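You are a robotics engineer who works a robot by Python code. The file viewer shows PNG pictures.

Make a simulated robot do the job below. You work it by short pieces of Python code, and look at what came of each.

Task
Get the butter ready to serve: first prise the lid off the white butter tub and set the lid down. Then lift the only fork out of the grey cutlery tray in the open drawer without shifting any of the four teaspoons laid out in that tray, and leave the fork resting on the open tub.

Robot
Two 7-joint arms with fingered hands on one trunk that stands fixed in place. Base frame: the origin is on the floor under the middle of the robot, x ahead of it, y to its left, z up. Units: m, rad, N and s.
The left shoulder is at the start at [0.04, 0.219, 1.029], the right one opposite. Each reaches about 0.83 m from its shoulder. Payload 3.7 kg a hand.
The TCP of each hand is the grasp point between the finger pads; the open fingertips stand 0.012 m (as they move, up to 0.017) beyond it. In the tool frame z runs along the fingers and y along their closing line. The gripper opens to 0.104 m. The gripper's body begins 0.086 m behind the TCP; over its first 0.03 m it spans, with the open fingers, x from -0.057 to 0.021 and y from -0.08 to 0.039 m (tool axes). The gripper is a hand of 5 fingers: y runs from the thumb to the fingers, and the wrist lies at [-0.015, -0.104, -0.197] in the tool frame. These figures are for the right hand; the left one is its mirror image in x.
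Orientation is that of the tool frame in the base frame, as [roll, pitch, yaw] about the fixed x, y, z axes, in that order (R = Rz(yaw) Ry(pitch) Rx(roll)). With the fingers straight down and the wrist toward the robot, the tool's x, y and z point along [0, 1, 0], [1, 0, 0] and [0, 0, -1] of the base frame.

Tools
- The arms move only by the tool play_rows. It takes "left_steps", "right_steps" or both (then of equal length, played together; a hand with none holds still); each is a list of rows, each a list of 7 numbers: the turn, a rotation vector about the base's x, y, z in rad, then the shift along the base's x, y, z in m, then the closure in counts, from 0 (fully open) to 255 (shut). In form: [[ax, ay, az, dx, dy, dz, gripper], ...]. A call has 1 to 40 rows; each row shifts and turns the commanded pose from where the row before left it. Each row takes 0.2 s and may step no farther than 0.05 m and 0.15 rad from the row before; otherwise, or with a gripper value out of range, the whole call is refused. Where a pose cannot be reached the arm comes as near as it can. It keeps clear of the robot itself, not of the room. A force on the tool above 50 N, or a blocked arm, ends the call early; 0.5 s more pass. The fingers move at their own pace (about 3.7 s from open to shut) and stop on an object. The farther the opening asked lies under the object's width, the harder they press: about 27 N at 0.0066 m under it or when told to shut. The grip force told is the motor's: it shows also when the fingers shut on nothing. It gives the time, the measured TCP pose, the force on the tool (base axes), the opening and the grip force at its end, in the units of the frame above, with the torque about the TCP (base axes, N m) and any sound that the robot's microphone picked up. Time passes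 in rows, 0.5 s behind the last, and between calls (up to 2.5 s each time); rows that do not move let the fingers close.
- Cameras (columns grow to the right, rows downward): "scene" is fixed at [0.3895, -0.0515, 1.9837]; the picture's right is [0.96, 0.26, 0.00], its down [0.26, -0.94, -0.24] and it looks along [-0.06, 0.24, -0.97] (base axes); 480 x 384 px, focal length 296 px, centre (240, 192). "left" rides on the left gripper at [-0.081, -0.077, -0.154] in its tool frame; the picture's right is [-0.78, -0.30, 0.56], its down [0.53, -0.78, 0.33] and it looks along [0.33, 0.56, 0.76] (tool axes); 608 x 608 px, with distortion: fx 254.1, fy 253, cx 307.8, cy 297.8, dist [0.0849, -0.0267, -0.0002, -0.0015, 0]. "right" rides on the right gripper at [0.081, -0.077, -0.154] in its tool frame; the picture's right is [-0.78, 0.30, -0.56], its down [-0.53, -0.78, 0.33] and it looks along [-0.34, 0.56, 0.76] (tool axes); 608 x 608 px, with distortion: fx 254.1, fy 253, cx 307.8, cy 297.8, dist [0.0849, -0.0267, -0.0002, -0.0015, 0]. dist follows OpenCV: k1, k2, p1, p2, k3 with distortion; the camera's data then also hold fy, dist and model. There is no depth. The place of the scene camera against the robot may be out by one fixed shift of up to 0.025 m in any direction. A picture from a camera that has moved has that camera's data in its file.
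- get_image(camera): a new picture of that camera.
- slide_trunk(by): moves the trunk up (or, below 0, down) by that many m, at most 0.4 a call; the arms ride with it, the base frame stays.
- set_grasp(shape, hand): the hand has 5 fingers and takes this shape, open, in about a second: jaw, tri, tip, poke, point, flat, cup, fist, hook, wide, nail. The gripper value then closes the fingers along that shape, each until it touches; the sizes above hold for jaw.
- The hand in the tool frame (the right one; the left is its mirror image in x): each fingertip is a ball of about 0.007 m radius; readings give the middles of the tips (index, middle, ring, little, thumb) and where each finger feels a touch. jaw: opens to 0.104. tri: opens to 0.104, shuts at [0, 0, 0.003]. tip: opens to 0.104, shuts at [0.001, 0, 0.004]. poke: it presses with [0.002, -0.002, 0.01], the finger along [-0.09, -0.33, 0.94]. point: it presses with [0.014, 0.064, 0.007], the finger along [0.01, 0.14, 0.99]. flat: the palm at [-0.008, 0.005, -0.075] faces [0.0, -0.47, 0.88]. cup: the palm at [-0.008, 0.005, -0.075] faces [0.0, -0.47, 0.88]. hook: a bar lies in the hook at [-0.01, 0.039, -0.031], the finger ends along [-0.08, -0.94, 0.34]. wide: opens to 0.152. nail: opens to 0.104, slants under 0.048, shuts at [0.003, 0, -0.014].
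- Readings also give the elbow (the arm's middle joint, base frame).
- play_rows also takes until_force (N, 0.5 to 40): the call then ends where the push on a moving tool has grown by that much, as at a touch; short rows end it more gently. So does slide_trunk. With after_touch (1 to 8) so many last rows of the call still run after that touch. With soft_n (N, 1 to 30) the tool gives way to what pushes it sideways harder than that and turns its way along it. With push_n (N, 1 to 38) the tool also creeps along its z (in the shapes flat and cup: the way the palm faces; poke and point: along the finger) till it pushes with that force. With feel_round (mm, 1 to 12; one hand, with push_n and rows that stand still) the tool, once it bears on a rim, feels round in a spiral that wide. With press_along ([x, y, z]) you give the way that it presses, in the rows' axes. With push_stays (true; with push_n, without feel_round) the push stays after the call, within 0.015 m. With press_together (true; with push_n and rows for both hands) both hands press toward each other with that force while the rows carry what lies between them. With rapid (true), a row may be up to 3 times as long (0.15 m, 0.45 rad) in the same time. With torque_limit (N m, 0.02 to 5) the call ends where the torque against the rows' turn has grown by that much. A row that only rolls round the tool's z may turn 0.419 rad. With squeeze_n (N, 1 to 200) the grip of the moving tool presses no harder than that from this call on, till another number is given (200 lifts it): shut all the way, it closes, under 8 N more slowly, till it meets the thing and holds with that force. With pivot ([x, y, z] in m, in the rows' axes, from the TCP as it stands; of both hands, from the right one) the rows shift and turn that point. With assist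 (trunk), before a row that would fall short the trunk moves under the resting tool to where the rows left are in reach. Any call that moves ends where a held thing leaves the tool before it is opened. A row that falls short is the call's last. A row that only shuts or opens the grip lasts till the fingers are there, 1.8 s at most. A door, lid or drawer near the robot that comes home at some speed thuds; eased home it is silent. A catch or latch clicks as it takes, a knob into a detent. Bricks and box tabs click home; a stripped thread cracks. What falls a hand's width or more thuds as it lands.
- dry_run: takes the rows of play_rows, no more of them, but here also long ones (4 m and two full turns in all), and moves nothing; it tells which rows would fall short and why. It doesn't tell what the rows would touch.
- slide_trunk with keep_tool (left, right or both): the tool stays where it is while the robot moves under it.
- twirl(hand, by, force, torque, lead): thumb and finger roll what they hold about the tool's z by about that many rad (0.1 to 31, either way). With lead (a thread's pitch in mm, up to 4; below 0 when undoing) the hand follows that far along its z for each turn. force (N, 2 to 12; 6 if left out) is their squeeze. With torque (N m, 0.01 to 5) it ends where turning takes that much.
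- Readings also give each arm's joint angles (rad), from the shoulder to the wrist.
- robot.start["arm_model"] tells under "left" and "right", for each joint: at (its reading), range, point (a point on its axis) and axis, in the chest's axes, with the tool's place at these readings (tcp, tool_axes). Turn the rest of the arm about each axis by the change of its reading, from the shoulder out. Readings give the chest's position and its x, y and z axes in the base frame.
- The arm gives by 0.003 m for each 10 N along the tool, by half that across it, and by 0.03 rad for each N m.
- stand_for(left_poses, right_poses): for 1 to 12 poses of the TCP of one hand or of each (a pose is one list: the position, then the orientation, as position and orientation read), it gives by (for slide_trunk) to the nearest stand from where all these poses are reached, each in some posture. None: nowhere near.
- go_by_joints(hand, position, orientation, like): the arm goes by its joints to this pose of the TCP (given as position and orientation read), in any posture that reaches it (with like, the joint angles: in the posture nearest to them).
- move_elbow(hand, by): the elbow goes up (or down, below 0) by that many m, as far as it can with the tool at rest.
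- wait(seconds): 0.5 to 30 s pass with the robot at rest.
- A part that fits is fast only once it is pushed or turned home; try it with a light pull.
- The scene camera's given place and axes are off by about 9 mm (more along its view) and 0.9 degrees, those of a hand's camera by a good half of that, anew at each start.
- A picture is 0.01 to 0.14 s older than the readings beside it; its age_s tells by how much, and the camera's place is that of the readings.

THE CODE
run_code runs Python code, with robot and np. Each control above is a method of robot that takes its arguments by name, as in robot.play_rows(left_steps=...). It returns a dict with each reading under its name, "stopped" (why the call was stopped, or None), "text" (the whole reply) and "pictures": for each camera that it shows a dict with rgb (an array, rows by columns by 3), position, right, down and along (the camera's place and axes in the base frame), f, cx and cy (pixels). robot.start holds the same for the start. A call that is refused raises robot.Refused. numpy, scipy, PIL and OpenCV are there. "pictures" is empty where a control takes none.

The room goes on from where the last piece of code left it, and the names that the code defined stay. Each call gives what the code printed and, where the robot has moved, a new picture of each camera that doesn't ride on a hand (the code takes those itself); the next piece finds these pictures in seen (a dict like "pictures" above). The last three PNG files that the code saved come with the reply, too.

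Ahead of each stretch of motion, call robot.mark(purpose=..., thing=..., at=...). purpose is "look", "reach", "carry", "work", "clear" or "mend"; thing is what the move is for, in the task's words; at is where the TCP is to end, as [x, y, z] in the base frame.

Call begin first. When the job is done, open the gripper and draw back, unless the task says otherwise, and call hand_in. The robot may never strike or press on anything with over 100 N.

Request:
begin()

```text
The code runs in /workdir/runs/start0.
t: 0.0
left_position: [0.3684, 0.4078, 1.1544]
left_orientation: [-3.141, 0.002, 1.571]
left_ft_force: [0.5, -0.2, 0.1]
left_moment: [-0.03, 0.01, 0.0]
left_opening: 0.1038
left_grasp_force: 0.0
left_shape: jaw
left_fingertips: [[-0.0059, 0.0578, 0.0027], [0.0113, 0.0594, 0.0038], [0.0287, 0.0604, -0.0002], [0.043, 0.0569, -0.019], [0.0002, -0.0588, 0.0021]]
left_joint angles: [0.169, 2.073, 0.499, 1.655, 2.009, -1.506, 0.309]
left_elbow: [0.0285, 0.493, 1.1909]
right_position: [0.3545, 0.0618, 1.1586]
right_orientation: [3.141, -0.001, 1.571]
right_ft_force: [-0.2, 0.2, 0.5]
right_moment: [-0.02, -0.01, -0.01]
right_opening: 0.1037
right_grasp_force: 0.1
right_shape: jaw
right_fingertips: [[0.0053, 0.0586, 0.0032], [-0.0104, 0.0583, 0.0046], [-0.0284, 0.059, -0.0003], [-0.0432, 0.0568, -0.0197], [-0.0004, -0.059, 0.0021]]
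right_joint angles: [2.45, 0.12, -1.419, 1.518, -1.344, 1.758, -1.703]
right_elbow: [0.2388, -0.2343, 1.2765]
trunk travel left (down, up): [-0.266, 0.205]
chest position: [0.0002, 0.0015, 1.0278]
chest axes: [[1.0, -0.0002, -0.0002], [0.0002, 1.0, -0.0021], [0.0002, 0.0021, 1.0]]
at 0 s; pictures: scene
```

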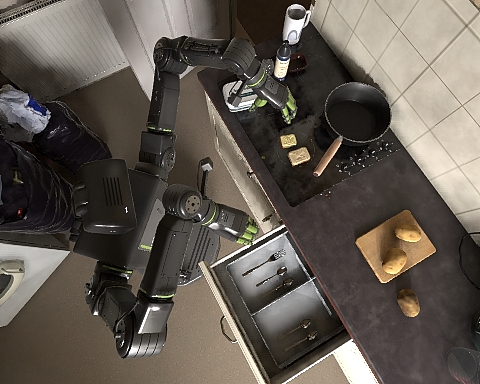

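```python
from PIL import Image
import cv2
print(robot.start.keys())
print(robot.start['arm_model'])
def save(im,name,scale=1,crop=None):
    a=im['rgb'] if isinstance(im,dict) else im
    I=Image.fromarray(np.array(a).astype(np.uint8))
    if crop: I=I.crop(crop)
    I=I.resize((int(I.width*scale),int(I.height*scale)),Image.BICUBIC)
    I.save(name)
S0=robot.get_image(camera='scene')['pictures']['scene']
L0=robot.get_image(camera='left')['pictures']['left']
R0=robot.get_image(camera='right')['pictures']['right']
for p in (S0,L0,R0): print({k:v for k,v in p.items() if k!='rgb'})
save(S0,'s.png',3);save(L0,'l.png',2);save(R0,'r.png',2)
```

```text
dict_keys(['stopped', 'text', 't', 'left_position', 'left_orientation', 'left_ft_force', 'left_moment', 'left_opening', 'left_grasp_force', 'left_shape', 'left_fingertips', 'left_joint angles', 'left_elbow', 'right_position', 'right_orientation', 'right_ft_force', 'right_moment', 'right_opening', 'right_grasp_force', 'right_shape', 'right_fingertips', 'right_joint angles', 'right_elbow', 'trunk travel left (down, up)', 'chest position', 'chest axes', 'pictures', 'arm_model'])
{'left': {'at': [0.17, 2.07397, 0.49951, 1.65405, 2.00957, -1.50622, 0.3084], 'range': [[-1.15192, 2.96706], [-0.40143, 2.56563], [-2.56563, 2.56563], [0.03491, 2.51327], [-2.86234, 2.86234], [-2.00713, 2.00713], [-3.00197, 3.00197]], 'point': [[0.0399, 0.1485, 0.0009], [0.0399, 0.217, 0.001], [0.0321, 0.3003, 0.0464], [0.0298, 0.4899, 0.1636], [0.1043, 0.4785, 0.2228], [0.2632, 0.4179, 0.3263], [0.2963, 0.4181, 0.2824]], 'axis': [[0.0, -1.0, -0.0021], [0.9856, -0.0004, 0.1693], [0.0816, -0.8751, -0.4771], [0.6023, 0.4247, -0.6759], [-0.7981, 0.3042, -0.52], [-0.242, -0.9524, -0.1856], [-0.602, -0.0026, 0.7985]], 'slides': [False, False, False, False, False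, False, False], 'tcp': [0.3677, 0.4036, 0.1291], 'tool_axes': [[-0.0004, 1.0, 0.003], [1.0, 0.0004, 0.0003], [0.0003, 0.003, -1.0]]}, 'right': {'at': [2.45027, 0.11973, -1.41913, 1.51844, -1.34443, 1.75702, -1.70292], 'range': [[-1.15192, 2.96706], [-0.40143, 2.56563], [-2.56563, 2.56563], [0.03491, 2.51327], [-2.86234, 2.86234], [-2.00713, 2.00713], [-3.00197, 3.00197]], 'point': [[0.0399, -0.1528, 0.0003], [0.0399, -0.2213, 0.0001], [0.1001, -0.2328, 0.0729], [0.2398, -0.24, 0.2465], [0.2517, -0.1523, 0.283], [0.2502, 0.0415, 0.3286], [0.2833, 0.0417, 0.2847]], 'axis': [[0.0, -1.0, -0.0021], [0.7704, 0.0013, -0.6375], [0.6329, -0.121, 0.7647], [-0.7731, -0.1512, 0.616], [-0.0079, 0.9734, 0.2291], [-0.7915, 0.1339, -0.5963], [0.602, 0.0025, -0.7985]], 'slides': [False, False, False, False, False, False, False], 'tcp': [0.3547, 0.0572, 0.1314], 'tool_axes': [[0.0002, 1.0, 0.0033], [1.0, -0.0002, 0.0002], [0.0002, 0.0033, -1.0]]}}
{'position': array([ 0.3895, -0.0515,  1.9837]), 'right': array([0.9648, 0.2631, 0.    ]), 'down': array([ 0.2551, -0.9355, -0.2443]), 'along': array([-0.0643,  0.2357, -0.9697]), 'f': 296.2, 'cx': 240.0, 'cy': 192.0, 'age_s': 0.122}
{'position': array([0.2922, 0.3262, 1.3104]), 'right': array([-0.2953, -0.7764, -0.5568]), 'down': array([-0.7762,  0.5347, -0.3339]), 'along': array([ 0.5569,  0.3335, -0.7606]), 'f': 254.1, 'cx': 307.8, 'cy': 297.8, 'fy': 253.0, 'dist': array([ 0.0849, -0.0267, -0.0002, -0.0015,  0.    ]), 'model': 'radial', 'age_s': 0.135}
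{'position': array([0.2777, 0.143 , 1.3132]), 'right': array([ 0.2951, -0.7758,  0.5578]), 'down': array([-0.7767, -0.5348, -0.3328]), 'along': array([ 0.5565, -0.335 , -0.7603]), 'f': 254.1, 'cx': 307.8, 'cy': 297.8, 'fy': 253.0, 'dist': array([ 0.0849, -0.0267, -0.0002, -0.0015,  0.    ]), 'model': 'radial', 'age_s': 0.134}
at 0 s; pictures: s.png, l.png, r.png
```

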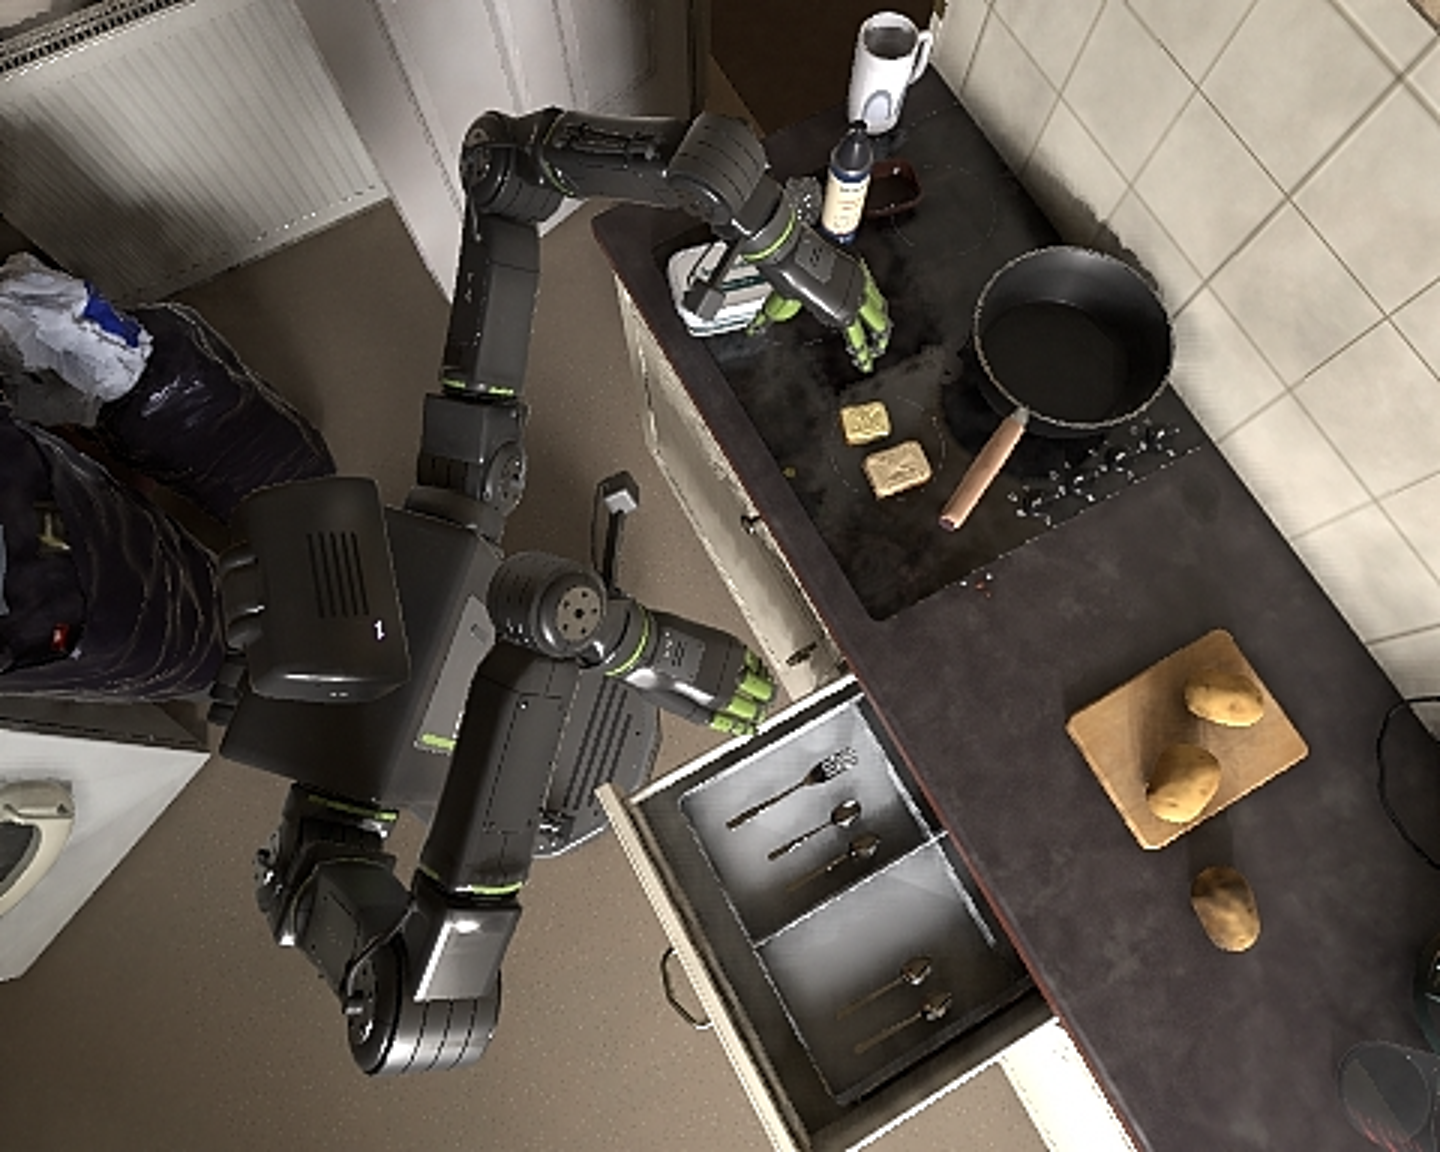

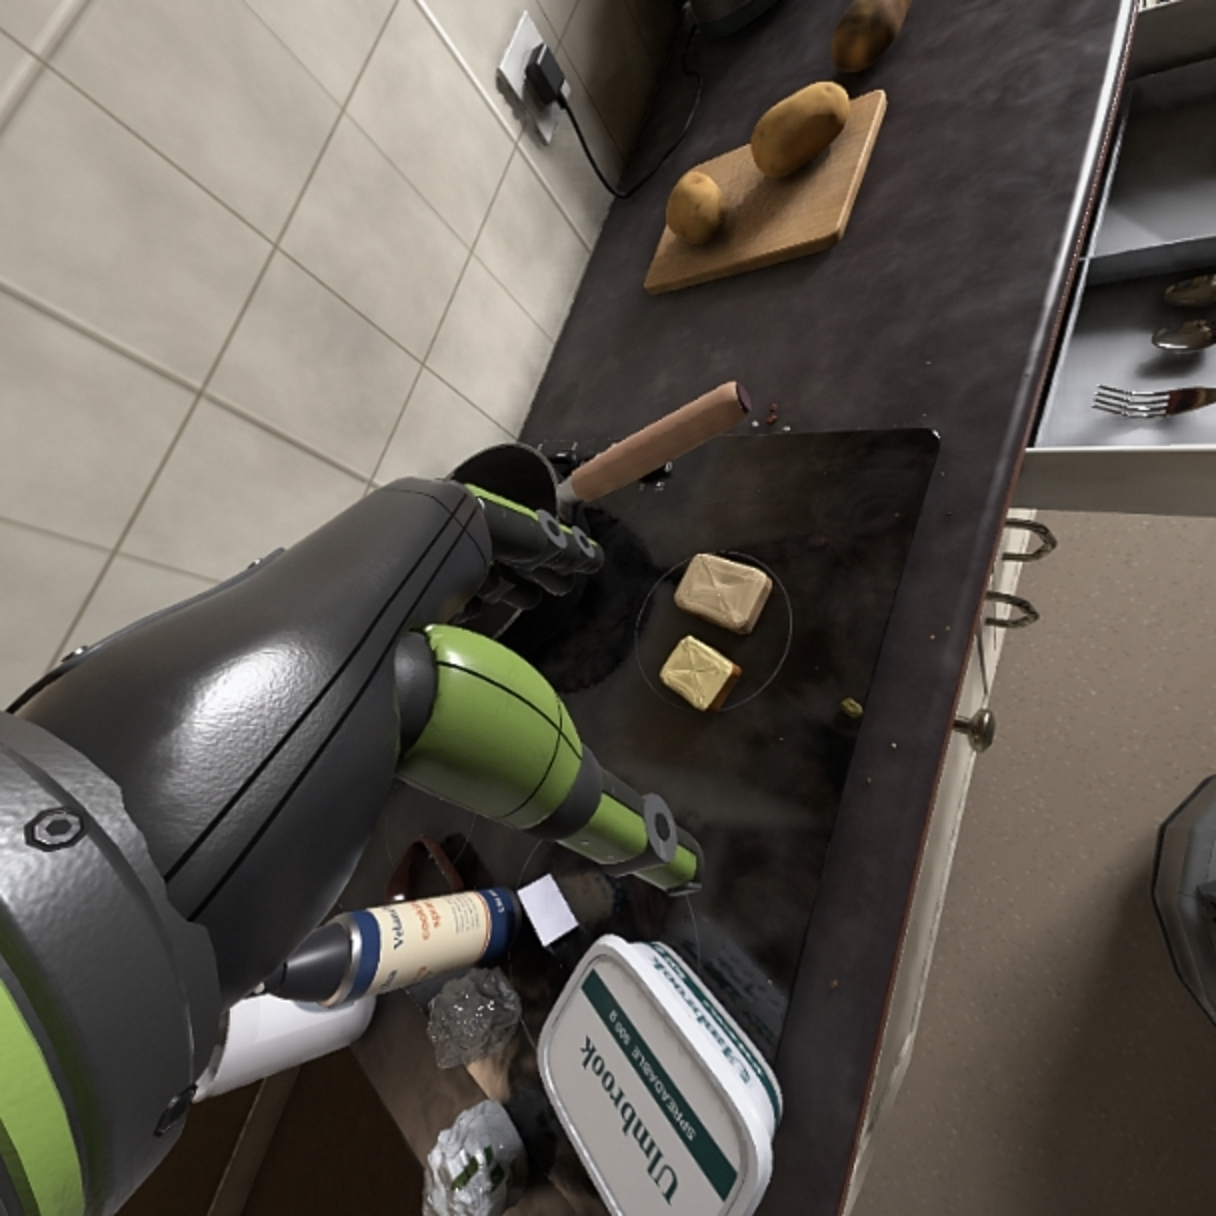

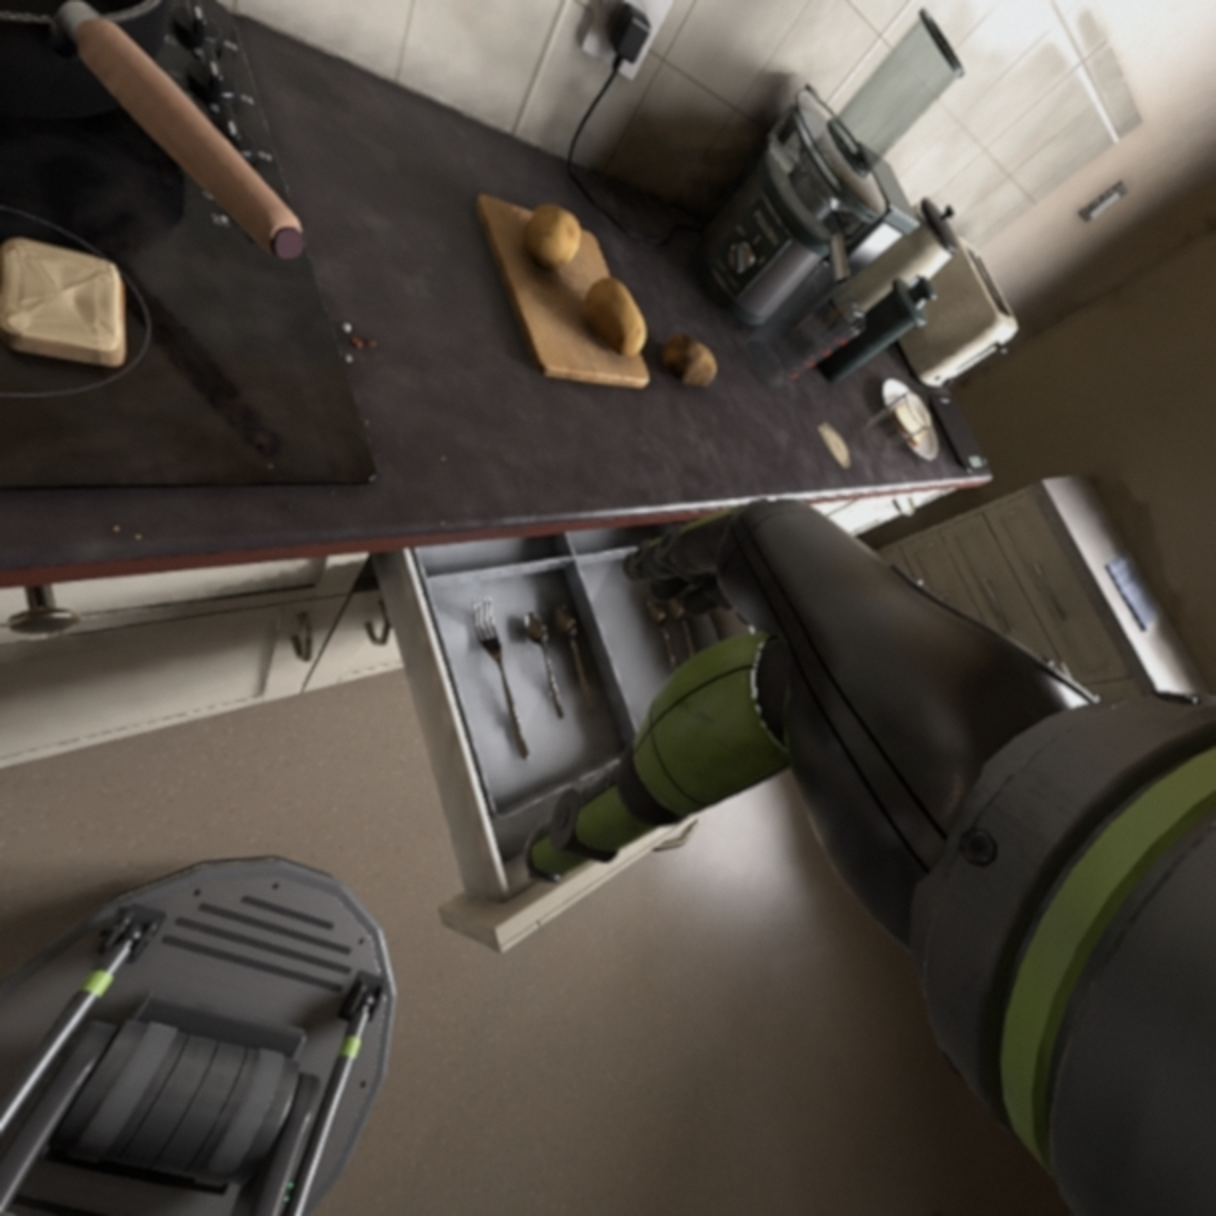

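```python
from scipy.spatial.transform import Rotation as Rot
np.set_printoptions(precision=4,suppress=True)
def ray(p,uv):
    fy=p.get('fy',p['f'])
    K=np.array([[p['f'],0,p['cx']],[0,fy,p['cy']],[0,0,1.]])
    d=np.array(p.get('dist',np.zeros(5)),float)
    xy=cv2.undistortPointsIter(np.array([[uv]],float),K,d,None,None,(cv2.TERM_CRITERIA_COUNT|cv2.TERM_CRITERIA_EPS,100,1e-9))[0,0]
    v=xy[0]*np.array(p['right'])+xy[1]*np.array(p['down'])+np.array(p['along'])
    return np.array(p['position']),v/np.linalg.norm(v)
def onz(p,uv,z):
    o,v=ray(p,uv); return o+v*(z-o[2])/v[2]
def proj(p,X):
    X=np.atleast_2d(np.array(X,float))-np.array(p['position'])
    C=np.stack([X@np.array(p['right']),X@np.array(p['down']),X@np.array(p['along'])],1)
    fy=p.get('fy',p['f'])
    K=np.array([[p['f'],0,p['cx']],[0,fy,p['cy']],[0,0,1.]])
    d=np.array(p.get('dist',np.zeros(5)),float)
    return cv2.projectPoints(C,np.zeros(3),np.zeros(3),K,d)[0][:,0]
def tri(*obs):
    A=np.zeros((3,3));b=np.zeros(3)
    rs=[ray(p,uv) for p,uv in obs]
    for o,v in rs:
        M=np.eye(3)-np.outer(v,v);A+=M;b+=M@o
    X=np.linalg.solve(A,b)
    return X,[float(np.linalg.norm(np.cross(X-o,v))) for o,v in rs]
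save(L0,'a.png',6,(240,440,420,608))
save(S0,'b.png',10,(200,50,310,140))
save(S0,'c.png',7,(195,220,355,384))
print('hob corner',tri((S0,(876/3,621/3)),(L0,(938/2,431/2)),(R0,(375/2,481/2))))
print('hob corner LR',tri((L0,(938/2,431/2)),(R0,(375/2,481/2))))
print('pan handle',tri((S0,(948/3,522/3)),(L0,(743/2,398/2)),(R0,(288/2,243/2))))
print('pan handle LR',tri((L0,(743/2,398/2)),(R0,(288/2,243/2))))
print('fork end',tri((S0,(728/3,826/3)),(R0,(526/2,756/2))))
print('fork tips',tri((S0,(855/3,757/3)),(R0,(482/2,600/2)),(L0,(1094/2,397/2))))
print('board corner',tri((S0,(1067/3,724/3)),(L0,(838/2,238/2)),(R0,(546/2,370/2))))
```

```text
hob corner (array([0.521 , 0.2031, 0.9291]), [0.005421653676203323, 0.008238447204094548, 0.0029852764714388778])
hob corner LR (array([0.5322, 0.2033, 0.9154]), [0.004472181895288165, 0.0044721818952880715])
pan handle (array([0.5574, 0.3016, 1.0419]), [0.0031385611231482457, 0.0060289681062789405, 0.006303311518220656])
pan handle LR (array([0.5704, 0.3032, 1.0301]), [0.004679405663932668, 0.00467940566393269])
fork end (array([ 0.418 , -0.0743,  0.7624]), [0.011653800651822614, 0.01165380065182252])
fork tips (array([0.558 , 0.0578, 0.7736]), [0.012183384053520775, 0.0038204549613889906, 0.009655083359058587])
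board corner (array([0.7655, 0.1448, 0.9238]), [0.005651706648813441, 0.007096306606987392, 0.0022873850554245762])
at 0 s; pictures: a.png, b.png, c.png
```

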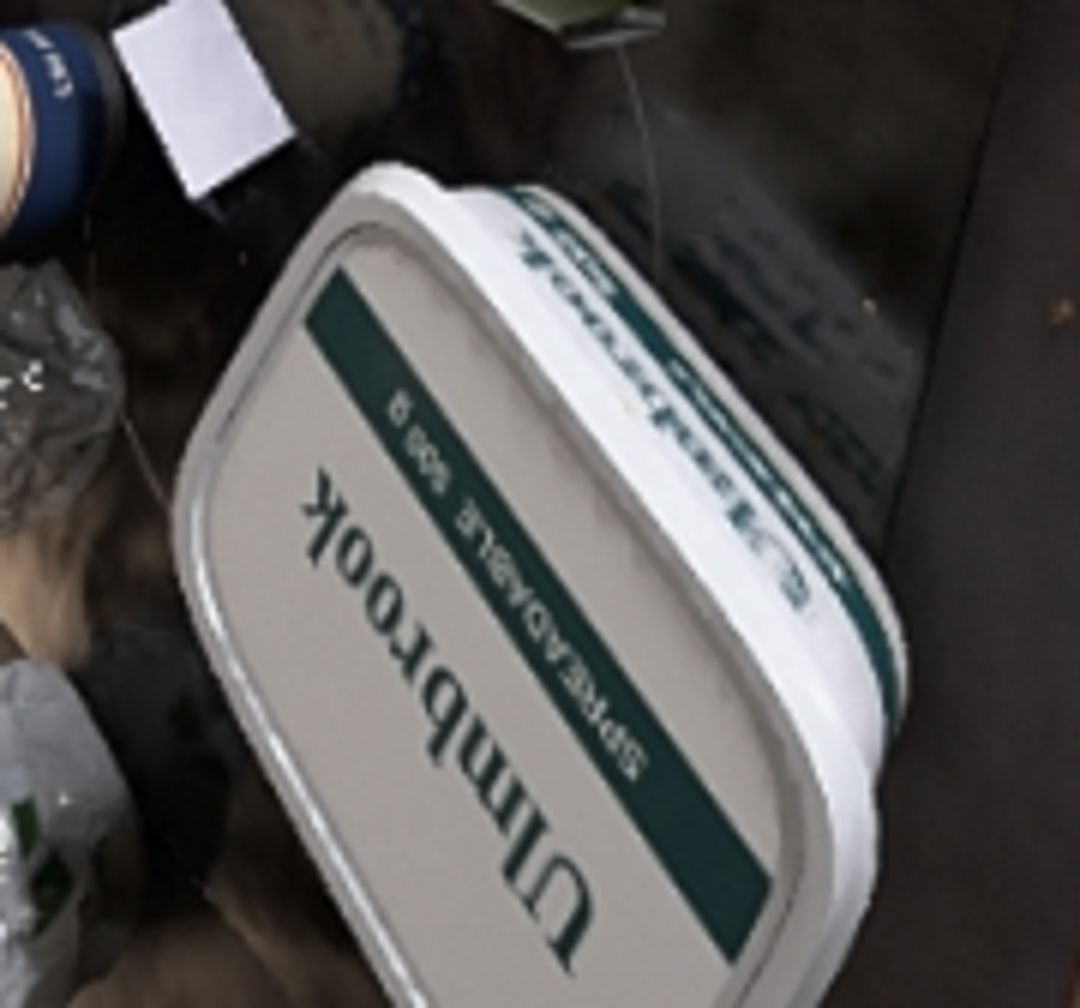

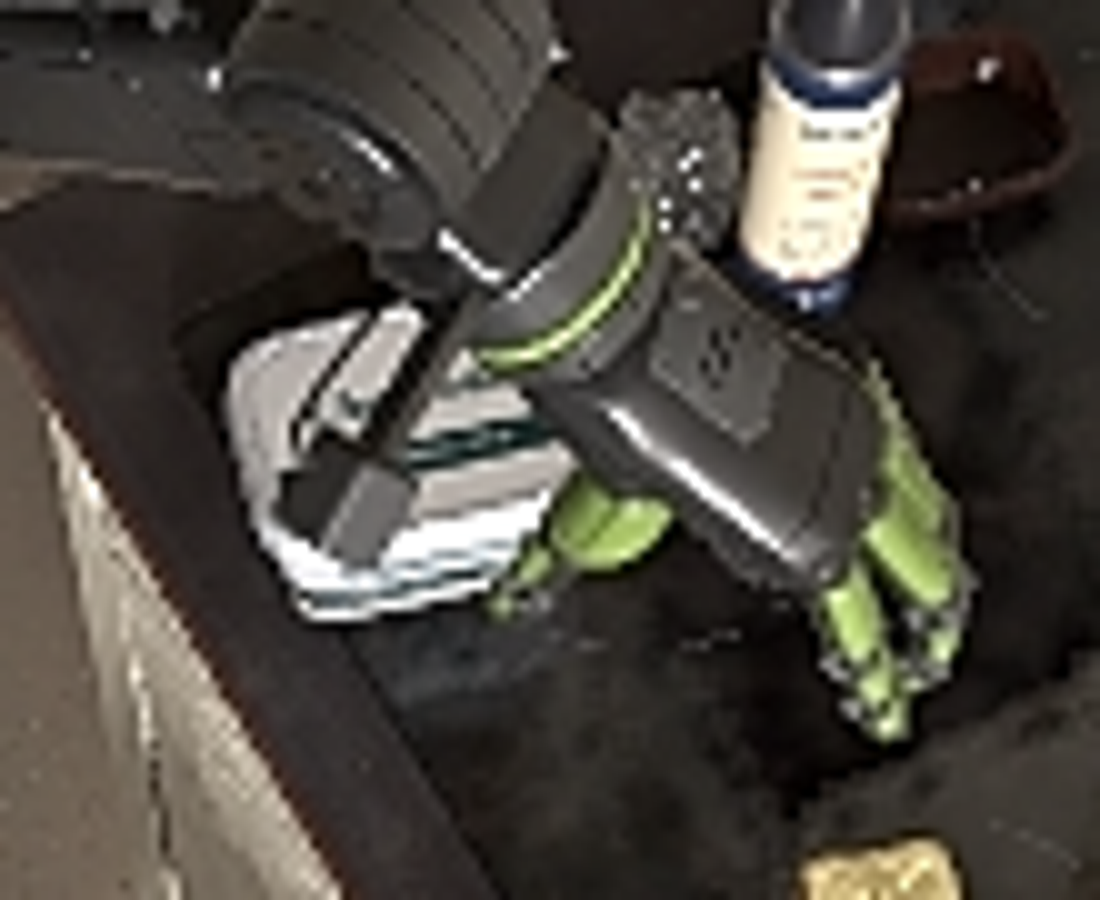

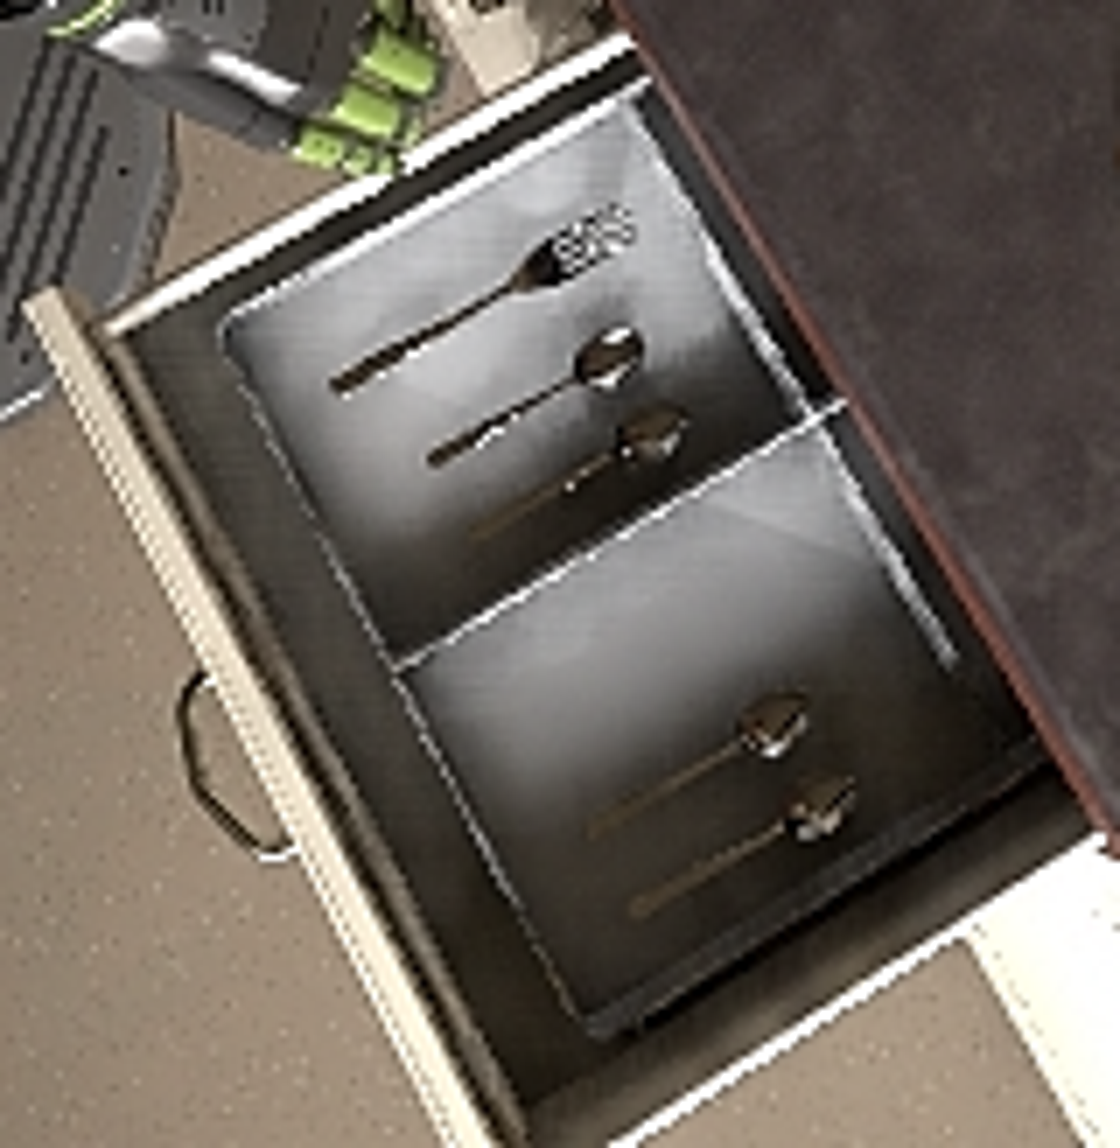

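```python
def ortho(p,z,x0,x1,y0,y1,res=0.0005,grid=0.05,gain=1):
    # picture: x to the right, y up
    xs=np.arange(x0,x1,res);ys=np.arange(y1,y0,-res)
    X,Y=np.meshgrid(xs,ys)
    P=np.stack([X.ravel(),Y.ravel(),np.full(X.size,z)],1)-np.array(p['position'])
    a=P@np.array(p['along']);x=P@np.array(p['right'])/a;y=P@np.array(p['down'])/a
    k1,k2,p1,p2,k3=p.get('dist',np.zeros(5))
    r2=x*x+y*y;k=1+k1*r2+k2*r2*r2
    xd=x*k+2*p1*x*y+p2*(r2+2*x*x);yd=y*k+p1*(r2+2*y*y)+2*p2*x*y
    u=(p['f']*xd+p['cx']);v=(p.get('fy',p['f'])*yd+p['cy'])
    u[(a<0)|(r2>3.3)]=-100
    im=cv2.remap(np.array(p['rgb']).astype(np.uint8),u.reshape(X.shape).astype(np.float32),v.reshape(X.shape).astype(np.float32),cv2.INTER_CUBIC)
    im=(255*(im/255.)**(1/gain)).astype(np.uint8)
    if grid:
        for gx in np.arange(np.ceil(x0/grid)*grid,x1,grid):
            c=int(round((gx-x0)/res));cv2.line(im,(c,0),(c,im.shape[0]),(0,200,255),1);cv2.putText(im,'%.2f'%gx,(c+2,14),0,0.45,(255,255,0),1)
        for gy in np.arange(np.ceil(y0/grid)*grid,y1,grid):
            r=int(round((y1-gy)/res));cv2.line(im,(0,r),(im.shape[1],r),(0,200,255),1);cv2.putText(im,'%.2f'%gy,(2,r-2),0,0.45,(255,255,0),1)
    return im
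save(ortho(L0,0.985,0.1,0.45,0.4,0.75,0.0004),'a.png')
save(ortho(S0,0.985,0.1,0.45,0.4,0.75,0.0004),'b.png')
save(ortho(S0,0.915,-0.1,1.0,-0.4,1.0,0.0012,0.1,1.5),'c.png')
```

```text
at 0 s; pictures: a.png, b.png, c.png
```

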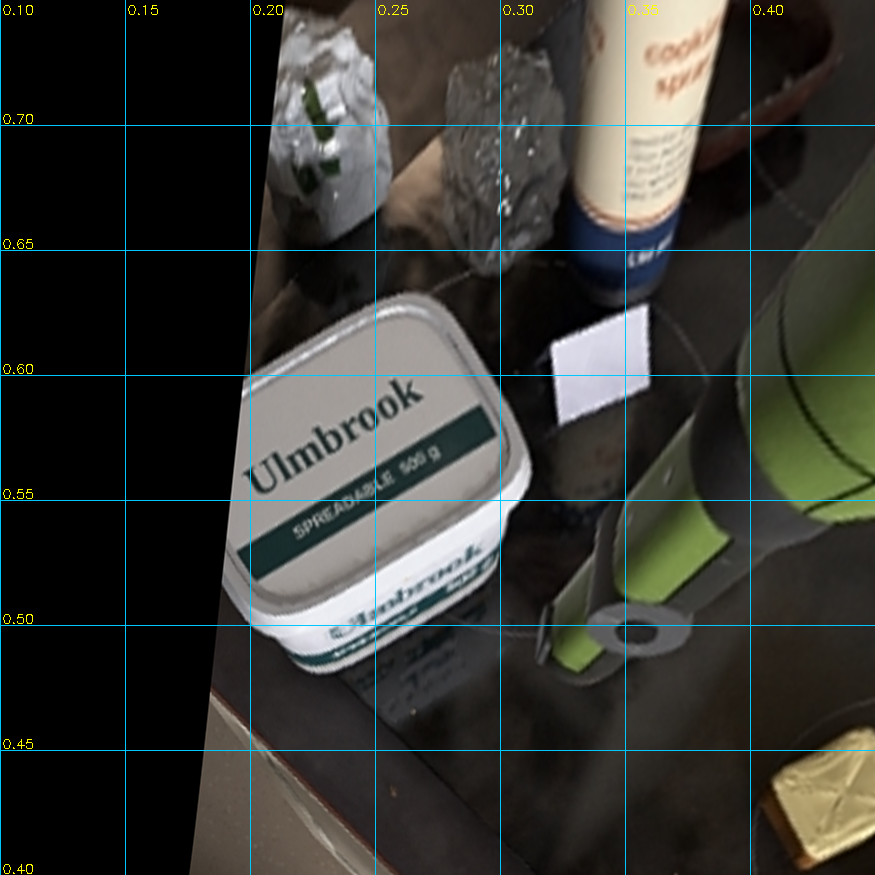

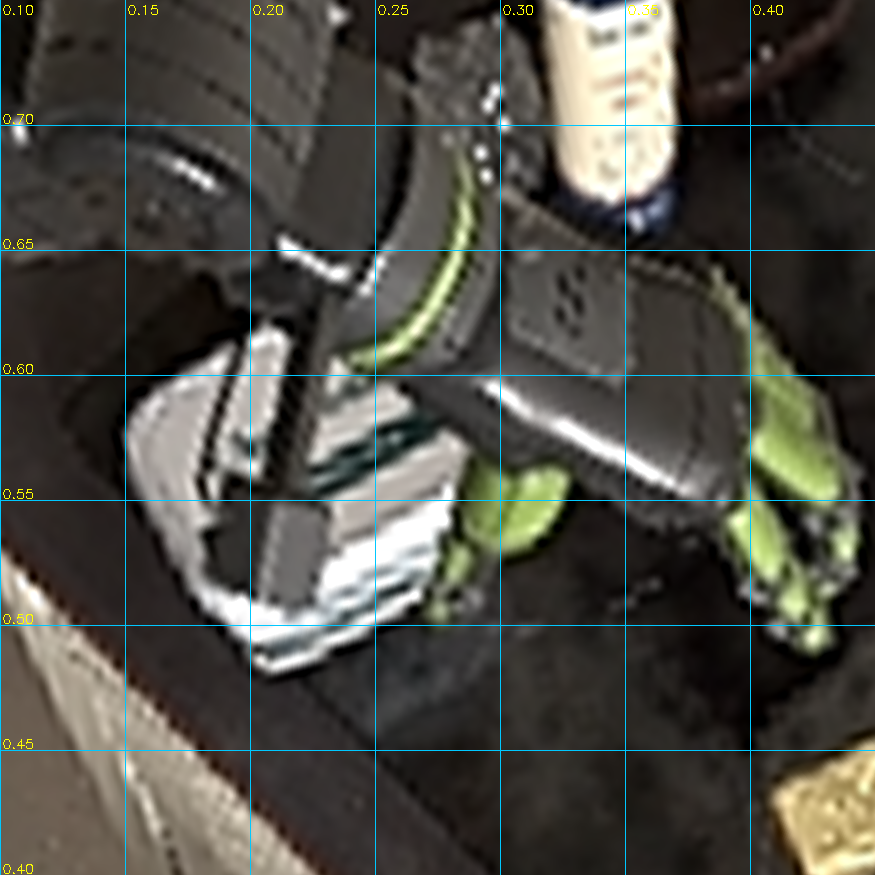

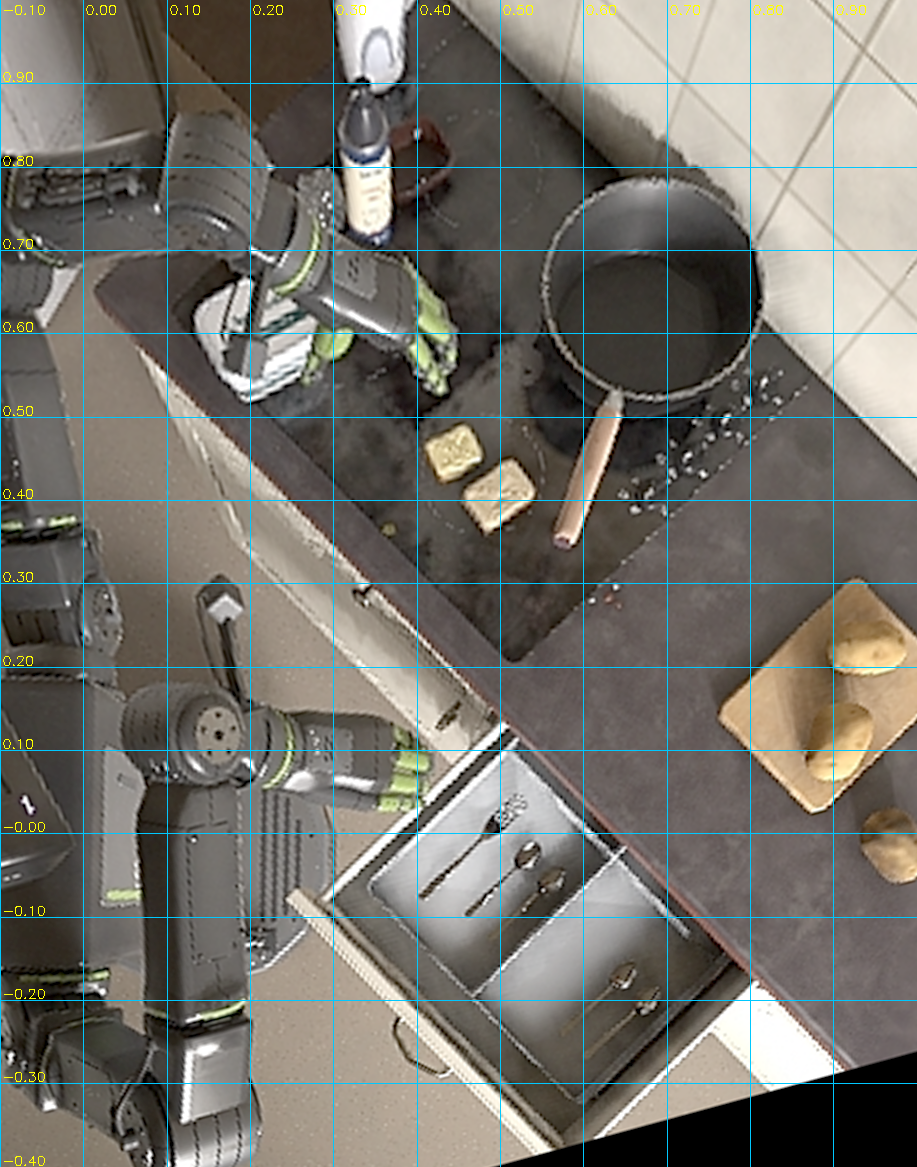

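```python
def Rdown(yaw_deg,tilt_x=0,tilt_y=0):
    # tool z down, tool y (thumb->fingers) along yaw_deg ; then tilts about tool x and y
    a=np.radians(yaw_deg);y=np.array([np.cos(a),np.sin(a),0]);z=np.array([0,0,-1.]);x=np.cross(y,z)
    return Rot.from_matrix(np.stack([x,y,z],1))*Rot.from_euler('x',tilt_x,degrees=True)*Rot.from_euler('y',tilt_y,degrees=True)
def pose(p,R): return [float(v) for v in list(p)+list(R.as_euler('xyz'))]
ST=robot.start
def cur(h): return np.array(ST[h+'_position']),Rot.from_euler('xyz',ST[h+'_orientation'])
def row(p0,R0,p1,R1,g): return [float(v) for v in list((R1*R0.inv()).as_rotvec())+list(np.array(p1)-np.array(p0))]+[int(g)]
for nm,R in [('side',Rdown(29,0,-70)),('side2',Rdown(29,0,70)),('top',Rdown(119)),('obl',Rdown(119,-45)),('obl2',Rdown(119,45))]:
    print(nm,R.as_matrix()[:,2],robot.stand_for(right_poses=[pose([0.235,0.55,0.96],R)])['text'])
p0,Rr=cur('left')
for yaw in (119,-61,29):
    R=Rdown(yaw)
    rows=[row(p0,Rr,[0.235,0.57,1.09],R,0),[0,0,0,0,0,-0.115,0]]
    print(yaw,robot.dry_run(left_steps=rows))
print(robot.stand_for(left_poses=[pose([0.235,0.57,0.975],Rdown(119)),pose([0.48,-0.02,0.77],Rdown(-46)),pose([0.235,0.57,0.985],Rdown(29))]))
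```

```text
side [ 0.4556 -0.8219 -0.342 ] by: None
side2 [-0.4556  0.8219 -0.342 ] by: None
top [ 0.  0. -1.] by: None
obl [-0.3428  0.6184 -0.7071] by: None
obl2 [ 0.3428 -0.6184 -0.7071] by: None
119 {'stopped': None, 'text': 'every row is in reach\nleft fingertips at the last pose, as now bent (base frame): [[0.212, 0.623, 0.974], [0.196, 0.616, 0.973], [0.181, 0.608, 0.977], [0.169, 0.598, 0.996], [0.263, 0.518, 0.975]]', 'every row is in reach': '', 'left fingertips at the last pose, as now bent (base frame)': [[0.212, 0.623, 0.974], [0.196, 0.616, 0.973], [0.181, 0.608, 0.977], [0.169, 0.598, 0.996], [0.263, 0.518, 0.975]], 'pictures': {}}
-61 {'stopped': None, 'text': 'every row is in reach\nleft fingertips at the last pose, as now bent (base frame): [[0.257, 0.516, 0.974], [0.273, 0.523, 0.973], [0.288, 0.53, 0.977], [0.3, 0.54, 0.996], [0.206, 0.621, 0.975]]', 'every row is in reach': '', 'left fingertips at the last pose, as now bent (base frame)': [[0.257, 0.516, 0.974], [0.273, 0.523, 0.973], [0.288, 0.53, 0.977], [0.3, 0.54, 0.996], [0.206, 0.621, 0.975]], 'pictures': {}}
29 {'stopped': None, 'text': 'every row is in reach\nleft fingertips at the last pose, as now bent (base frame): [[0.288, 0.592, 0.974], [0.281, 0.608, 0.973], [0.273, 0.623, 0.977], [0.264, 0.635, 0.996], [0.183, 0.541, 0.975]]', 'every row is in reach': '', 'left fingertips at the last pose, as now bent (base frame)': [[0.288, 0.592, 0.974], [0.281, 0.608, 0.973], [0.273, 0.623, 0.977], [0.264, 0.635, 0.996], [0.183, 0.541, 0.975]], 'pictures': {}}
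{'stopped': None, 'text': 'by: 0.0', 'by': 0.0, 'pictures': {}}
at 0 s; pictures: scene
```

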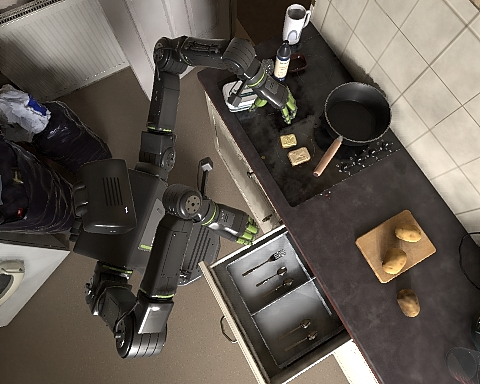

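```python
for uv in [(150,101),(130,65),(195,66)]: print('door foot',onz(S0,uv,0))
print('spray top',tri((S0,(860/3,124/3)),(L0,(255/2,990/2))))
print('spray foot',onz(L0,(515/2,925/2),0.915))
print('white cube',onz(L0,(548/2,908/2),0.92))
print('foil',tri((S0,(802/3,200/3)),(L0,(475/2,1015/2))))
from scipy.spatial.transform import Slerp
from scipy.interpolate import CubicSpline, PchipInterpolator
CMD={h:cur(h) for h in('left','right')}
G={'left':0,'right':0}
def path_rows(h,wps,v=0.16,w=0.55,g=None,start=None,nmin=2):
    # wps: list of (p,R); smooth curve through them, eased at both ends
    p0,R0_=start if start else CMD[h]
    P=np.array([p0]+[np.array(a,float) for a,b in wps]);Rs=[R0_]+[b for a,b in wps]
    d=[max(np.linalg.norm(P[i+1]-P[i])/v,(Rs[i+1]*Rs[i].inv()).magnitude()/w,1e-3) for i in range(len(P)-1)]
    T=np.r_[0,np.cumsum(d)]
    f=PchipInterpolator(T,P) if len(P)>2 else (lambda t:P[0]+(P[1]-P[0])*t/T[-1])
    sl=Slerp(T,Rot.concatenate(Rs))
    n=max(nmin,int(np.ceil(T[-1]/0.2))+2)
    while True:
        sp=np.minimum(1,np.minimum(np.arange(n)+0.7,np.arange(n)[::-1]+0.7)/2.5)
        ts=np.clip(np.r_[0,np.cumsum(sp)]/sp.sum()*T[-1],0,T[-1])
        g1=G[h] if g is None else g
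        rows=[row(f(ts[i]),sl(ts[i]),f(ts[i+1]),sl(ts[i+1]),g1) for i in range(n)]
        a=np.array(rows)
        if np.linalg.norm(a[:,:3],axis=1).max()<0.148 and np.linalg.norm(a[:,3:6],axis=1).max()<0.049: return rows
        n+=1
def show(r,h='left'):
    print('\n'.join(l for l in r['text'].split('\n') if not l.startswith(('right' if h=='left' else 'left' if h=='right' else '#','chest axes'))))
def play(h,rows,**k):
    global ST
    r=robot.play_rows(**{h+'_steps':rows},**k);ST=r
    if r['stopped'] or any(x in k for x in('push_n','soft_n','until_force')): CMD[h]=cur(h)
    else:
        p,R=CMD[h]
        for q in rows: p=p+np.array(q[3:6]);R=Rot.from_rotvec(q[:3])*R
        CMD[h]=(p,R)
    G[h]=rows[-1][6]
    show(r,h);return r
def img(c): return robot.get_image(camera=c)['pictures'][c]
rows=path_rows('left',[([0.235,0.568,1.075],Rdown(-61))])
print(len(rows),robot.dry_run(left_steps=rows)['text'])
```

```text
door foot [-0.5769  0.9311  0.    ]
door foot [-0.8305  1.1849  0.    ]
door foot [-0.3423  1.3088  0.    ]
spray top (array([0.3485, 0.7275, 1.1074]), [0.0028035499940019313, 0.0028035499940018043])
spray foot [0.3488 0.7008 0.915 ]
white cube [0.3488 0.6574 0.92  ]
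foil (array([0.2951, 0.7339, 0.9416]), [0.006155499461805836, 0.006155499461805783])
12 every row is in reach
left fingertips at the last pose, as now bent (base frame): [[0.258, 0.513, 1.074], [0.273, 0.521, 1.073], [0.289, 0.528, 1.077], [0.3, 0.538, 1.096], [0.206, 0.619, 1.075]]
at 0 s; pictures: scene
```

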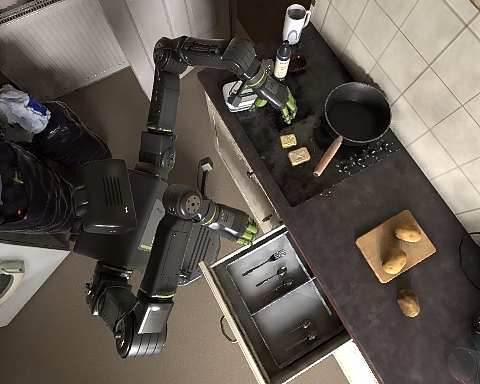

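```python
from scipy.optimize import least_squares
AM=robot.start['arm_model']
def fk(h,q,chest=np.array([0,0.0015,1.0278])):
    m=AM[h];R=np.eye(3);t=np.zeros(3);pts=[]
    for i in range(7):
        p=np.array(m['point'][i]);a=np.array(m['axis'][i]);pts.append(R@p+t+chest)
        Ri=Rot.from_rotvec(a/np.linalg.norm(a)*(q[i]-m['at'][i])).as_matrix()
        t=t+R@(p-Ri@p);R=R@Ri
    return R@np.array(m['tcp'])+t+chest,R@np.array(m['tool_axes']).T,np.array(pts)
def ik(h,p,R,q0,dz=0,ez=None,wq=0.003):
    lo,hi=np.array(AM[h]['range']).T;ch=np.array([0,0.0015,1.0278+dz])
    def res(q):
        a,b,pts=fk(h,q,ch)
        r=np.r_[a-p,0.2*(Rot.from_matrix(b)*R.inv()).as_rotvec(),wq*(q-q0)]
        return r if ez is None else np.r_[r,0.03*(pts[3][2]-ez)]
    s=least_squares(res,np.clip(q0,lo+1e-3,hi-1e-3),bounds=(lo,hi))
    return s.x,np.linalg.norm(s.fun[:6]),fk(h,s.x,ch)[2]
for dz in (0,0.15):
  q=np.array(ST['left_joint angles'])
  print('dz',dz)
  for nm,p,R in [('pre',[0.235,0.568,1.075],Rdown(-61)),('tub',[0.235,0.568,0.975],Rdown(-61)),('mid',[0.4,0.35,1.03],Rdown(-50)),('lid',[0.66,0.16,0.92],Rdown(-46)),('prefork',[0.48,-0.02,0.92],Rdown(-46)),('fork',[0.48,-0.02,0.77],Rdown(-46))]:
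    q,e,pts=ik('left',np.array(p),R,q,dz);print(nm,q.round(2),round(e,4),'elbow',pts[3].round(3),'wrist',pts[5].round(3))
  q=np.array(ST['left_joint angles'])
  for y in (40,80,119):
    q,e,pts=ik('left',np.array([0.235,0.568,0.975]),Rdown(y),q,dz);print(y,q.round(2),round(e,4),'elbow',pts[3].round(3),'wrist',pts[5].round(3))
```

```text
dz 0
pre [ 0.65  1.92 -0.22  1.15  2.38 -2.01 -1.26] 0.0002 elbow [-0.007  0.518  1.124] wrist [0.198 0.666 1.272]
tub [ 0.88  2.01 -0.81  1.38  2.47 -1.7  -1.46] 0.0001 elbow [-0.045  0.512  1.117] wrist [0.198 0.667 1.172]
mid [ 1.47  1.3  -0.76  1.74  1.92 -1.67 -0.31] 0.0001 elbow [0.138 0.521 1.034] wrist [0.344 0.44  1.227]
lid [ 1.53  0.44 -1.09  0.91  1.49 -1.31 -0.39] 0.0001 elbow [0.335 0.338 1.027] wrist [0.598 0.246 1.117]
prefork [ 1.46  0.4  -1.14  1.77  1.22 -1.41  0.5 ] 0.0001 elbow [0.339 0.324 1.004] wrist [0.418 0.066 1.117]
fork [ 1.19  0.44 -1.29  1.79  0.95 -1.17  0.51] 0.0 elbow [0.315 0.337 0.923] wrist [0.418 0.065 0.967]
40 [ 0.87  2.47 -0.9   2.08  1.77 -0.9   0.6 ] 0.0001 elbow [-0.135  0.428  1.193] wrist [0.146 0.512 1.172]
80 [ 0.49  2.56 -0.71  2.13  1.64 -1.07  1.52] 0.0001 elbow [-0.069  0.403  1.264] wrist [0.202 0.468 1.172]
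119 [ 0.17  2.57 -0.55  1.97  1.86 -1.37  2.07] 0.0001 elbow [0.012 0.399 1.289] wrist [0.272 0.469 1.172]
dz 0.15
pre [ 0.9   2.03 -0.98  1.45  2.5  -1.57 -1.56] 0.0002 elbow [-0.051  0.51   1.266] wrist [0.198 0.666 1.272]
tub [ 0.91  1.98 -1.27  1.49  2.52 -1.33 -1.74] 0.0 elbow [-0.042  0.517  1.251] wrist [0.198 0.667 1.172]
mid [ 1.2   1.53 -1.03  1.94  1.92 -1.16 -0.51] 0.0001 elbow [0.071 0.535 1.179] wrist [0.344 0.44  1.227]
lid [ 1.34  0.48 -1.29  0.94  1.58 -0.99 -0.46] 0.0001 elbow [0.323 0.349 1.118] wrist [0.598 0.246 1.117]
prefork [ 1.19  0.44 -1.29  1.79  0.95 -1.17  0.51] 0.0001 elbow [0.315 0.337 1.074] wrist [0.418 0.066 1.117]
fork [ 0.95  0.4  -1.41  1.57  0.73 -0.88  0.46] 0.0 elbow [0.285 0.324 1.006] wrist [0.418 0.065 0.967]
40 [ 0.83  2.31 -1.32  2.2   1.14 -0.58  1.06] 0.0003 elbow [-0.105  0.465  1.318] wrist [0.146 0.513 1.172]
80 [ 0.79  2.13 -1.13  2.26  1.03 -1.23  1.85] 0.0001 elbow [-0.063  0.496  1.294] wrist [0.202 0.468 1.172]
119 [ 0.77  1.87 -0.96  2.09  1.23 -1.78  2.36] 0.0001 elbow [-0.006  0.526  1.244] wrist [0.272 0.469 1.172]
at 0 s; pictures: none, as the robot has not moved
```

```python
robot.mark(purpose='reach',thing='lid of the white butter tub',at=[0.235,0.568,1.065])
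ST=robot.slide_trunk(by=0.18,keep_tool='left');show(ST,'both')
L1=img('left');R1=img('right')
ST=robot.set_grasp(shape='wide',hand='left')
CMD={h:cur(h) for h in('left','right')}
r=play('left',path_rows('left',[([0.235,0.568,1.065],Rdown(-61))]))
L2=img('left');S2=img('scene')
save(L2,'a.png',2);save(S2,'b.png',3);save(ortho(L2,0.985,0.1,0.45,0.4,0.75,0.0004),'c.png')
```

```text
t: 3.4
left_position: [0.3693, 0.4091, 1.154]
left_orientation: [-3.139, 0.002, 1.571]
left_ft_force: [0.1, 0.0, 0.0]
left_moment: [0.02, -0.01, -0.02]
left_opening: 0.1038
left_grasp_force: 0.1
left_shape: jaw
left_fingertips: [[-0.0059, 0.0578, 0.0027], [0.0113, 0.0594, 0.0038], [0.0287, 0.0604, -0.0002], [0.043, 0.0569, -0.019], [0.0002, -0.0588, 0.0021]]
left_joint angles: [0.346, 1.321, 0.393, 2.121, 1.408, -1.766, 0.449]
left_elbow: [0.0806, 0.5273, 1.1496]
right_position: [0.3568, 0.0611, 1.3368]
right_orientation: [-3.141, 0.0, 1.571]
right_ft_force: [0.4, 0.9, -0.9]
right_moment: [0.03, 0.01, -0.01]
right_opening: 0.1037
right_grasp_force: 0.0
right_shape: jaw
right_fingertips: [[0.0053, 0.0586, 0.0032], [-0.0104, 0.0583, 0.0046], [-0.0284, 0.059, -0.0003], [-0.0432, 0.0568, -0.0197], [-0.0004, -0.059, 0.0021]]
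right_joint angles: [2.45, 0.122, -1.419, 1.522, -1.344, 1.758, -1.7]
right_elbow: [0.2386, -0.2398, 1.457]
trunk travel left (down, up): [-0.446, 0.025]
chest position: [0.0017, 0.0032, 1.2095]
t: 7.7
left_position: [0.2353, 0.567, 1.0668]
left_orientation: [3.137, -0.004, 0.506]
left_ft_force: [0.7, 0.0, 0.4]
left_moment: [-0.03, 0.01, 0.01]
left_opening: 0.1523
left_grasp_force: 0.2
left_shape: wide
left_fingertips: [[-0.0054, 0.0833, -0.0156], [0.0112, 0.083, -0.013], [0.0278, 0.0842, -0.0171], [0.0465, 0.0779, -0.0372], [-0.0007, -0.083, -0.0144]]
left_joint angles: [-0.597, 1.171, 1.255, 1.506, 1.868, -2.014, -1.234]
left_elbow: [-0.0167, 0.5174, 1.1185]
left joints allow a turn about the tool's z of: [0.349, -2.618]
trunk travel left (down, up): [-0.446, 0.025]
chest position: [0.0019, 0.0025, 1.2096]
at 8 s; pictures: scene, a.png, b.png, c.png
```

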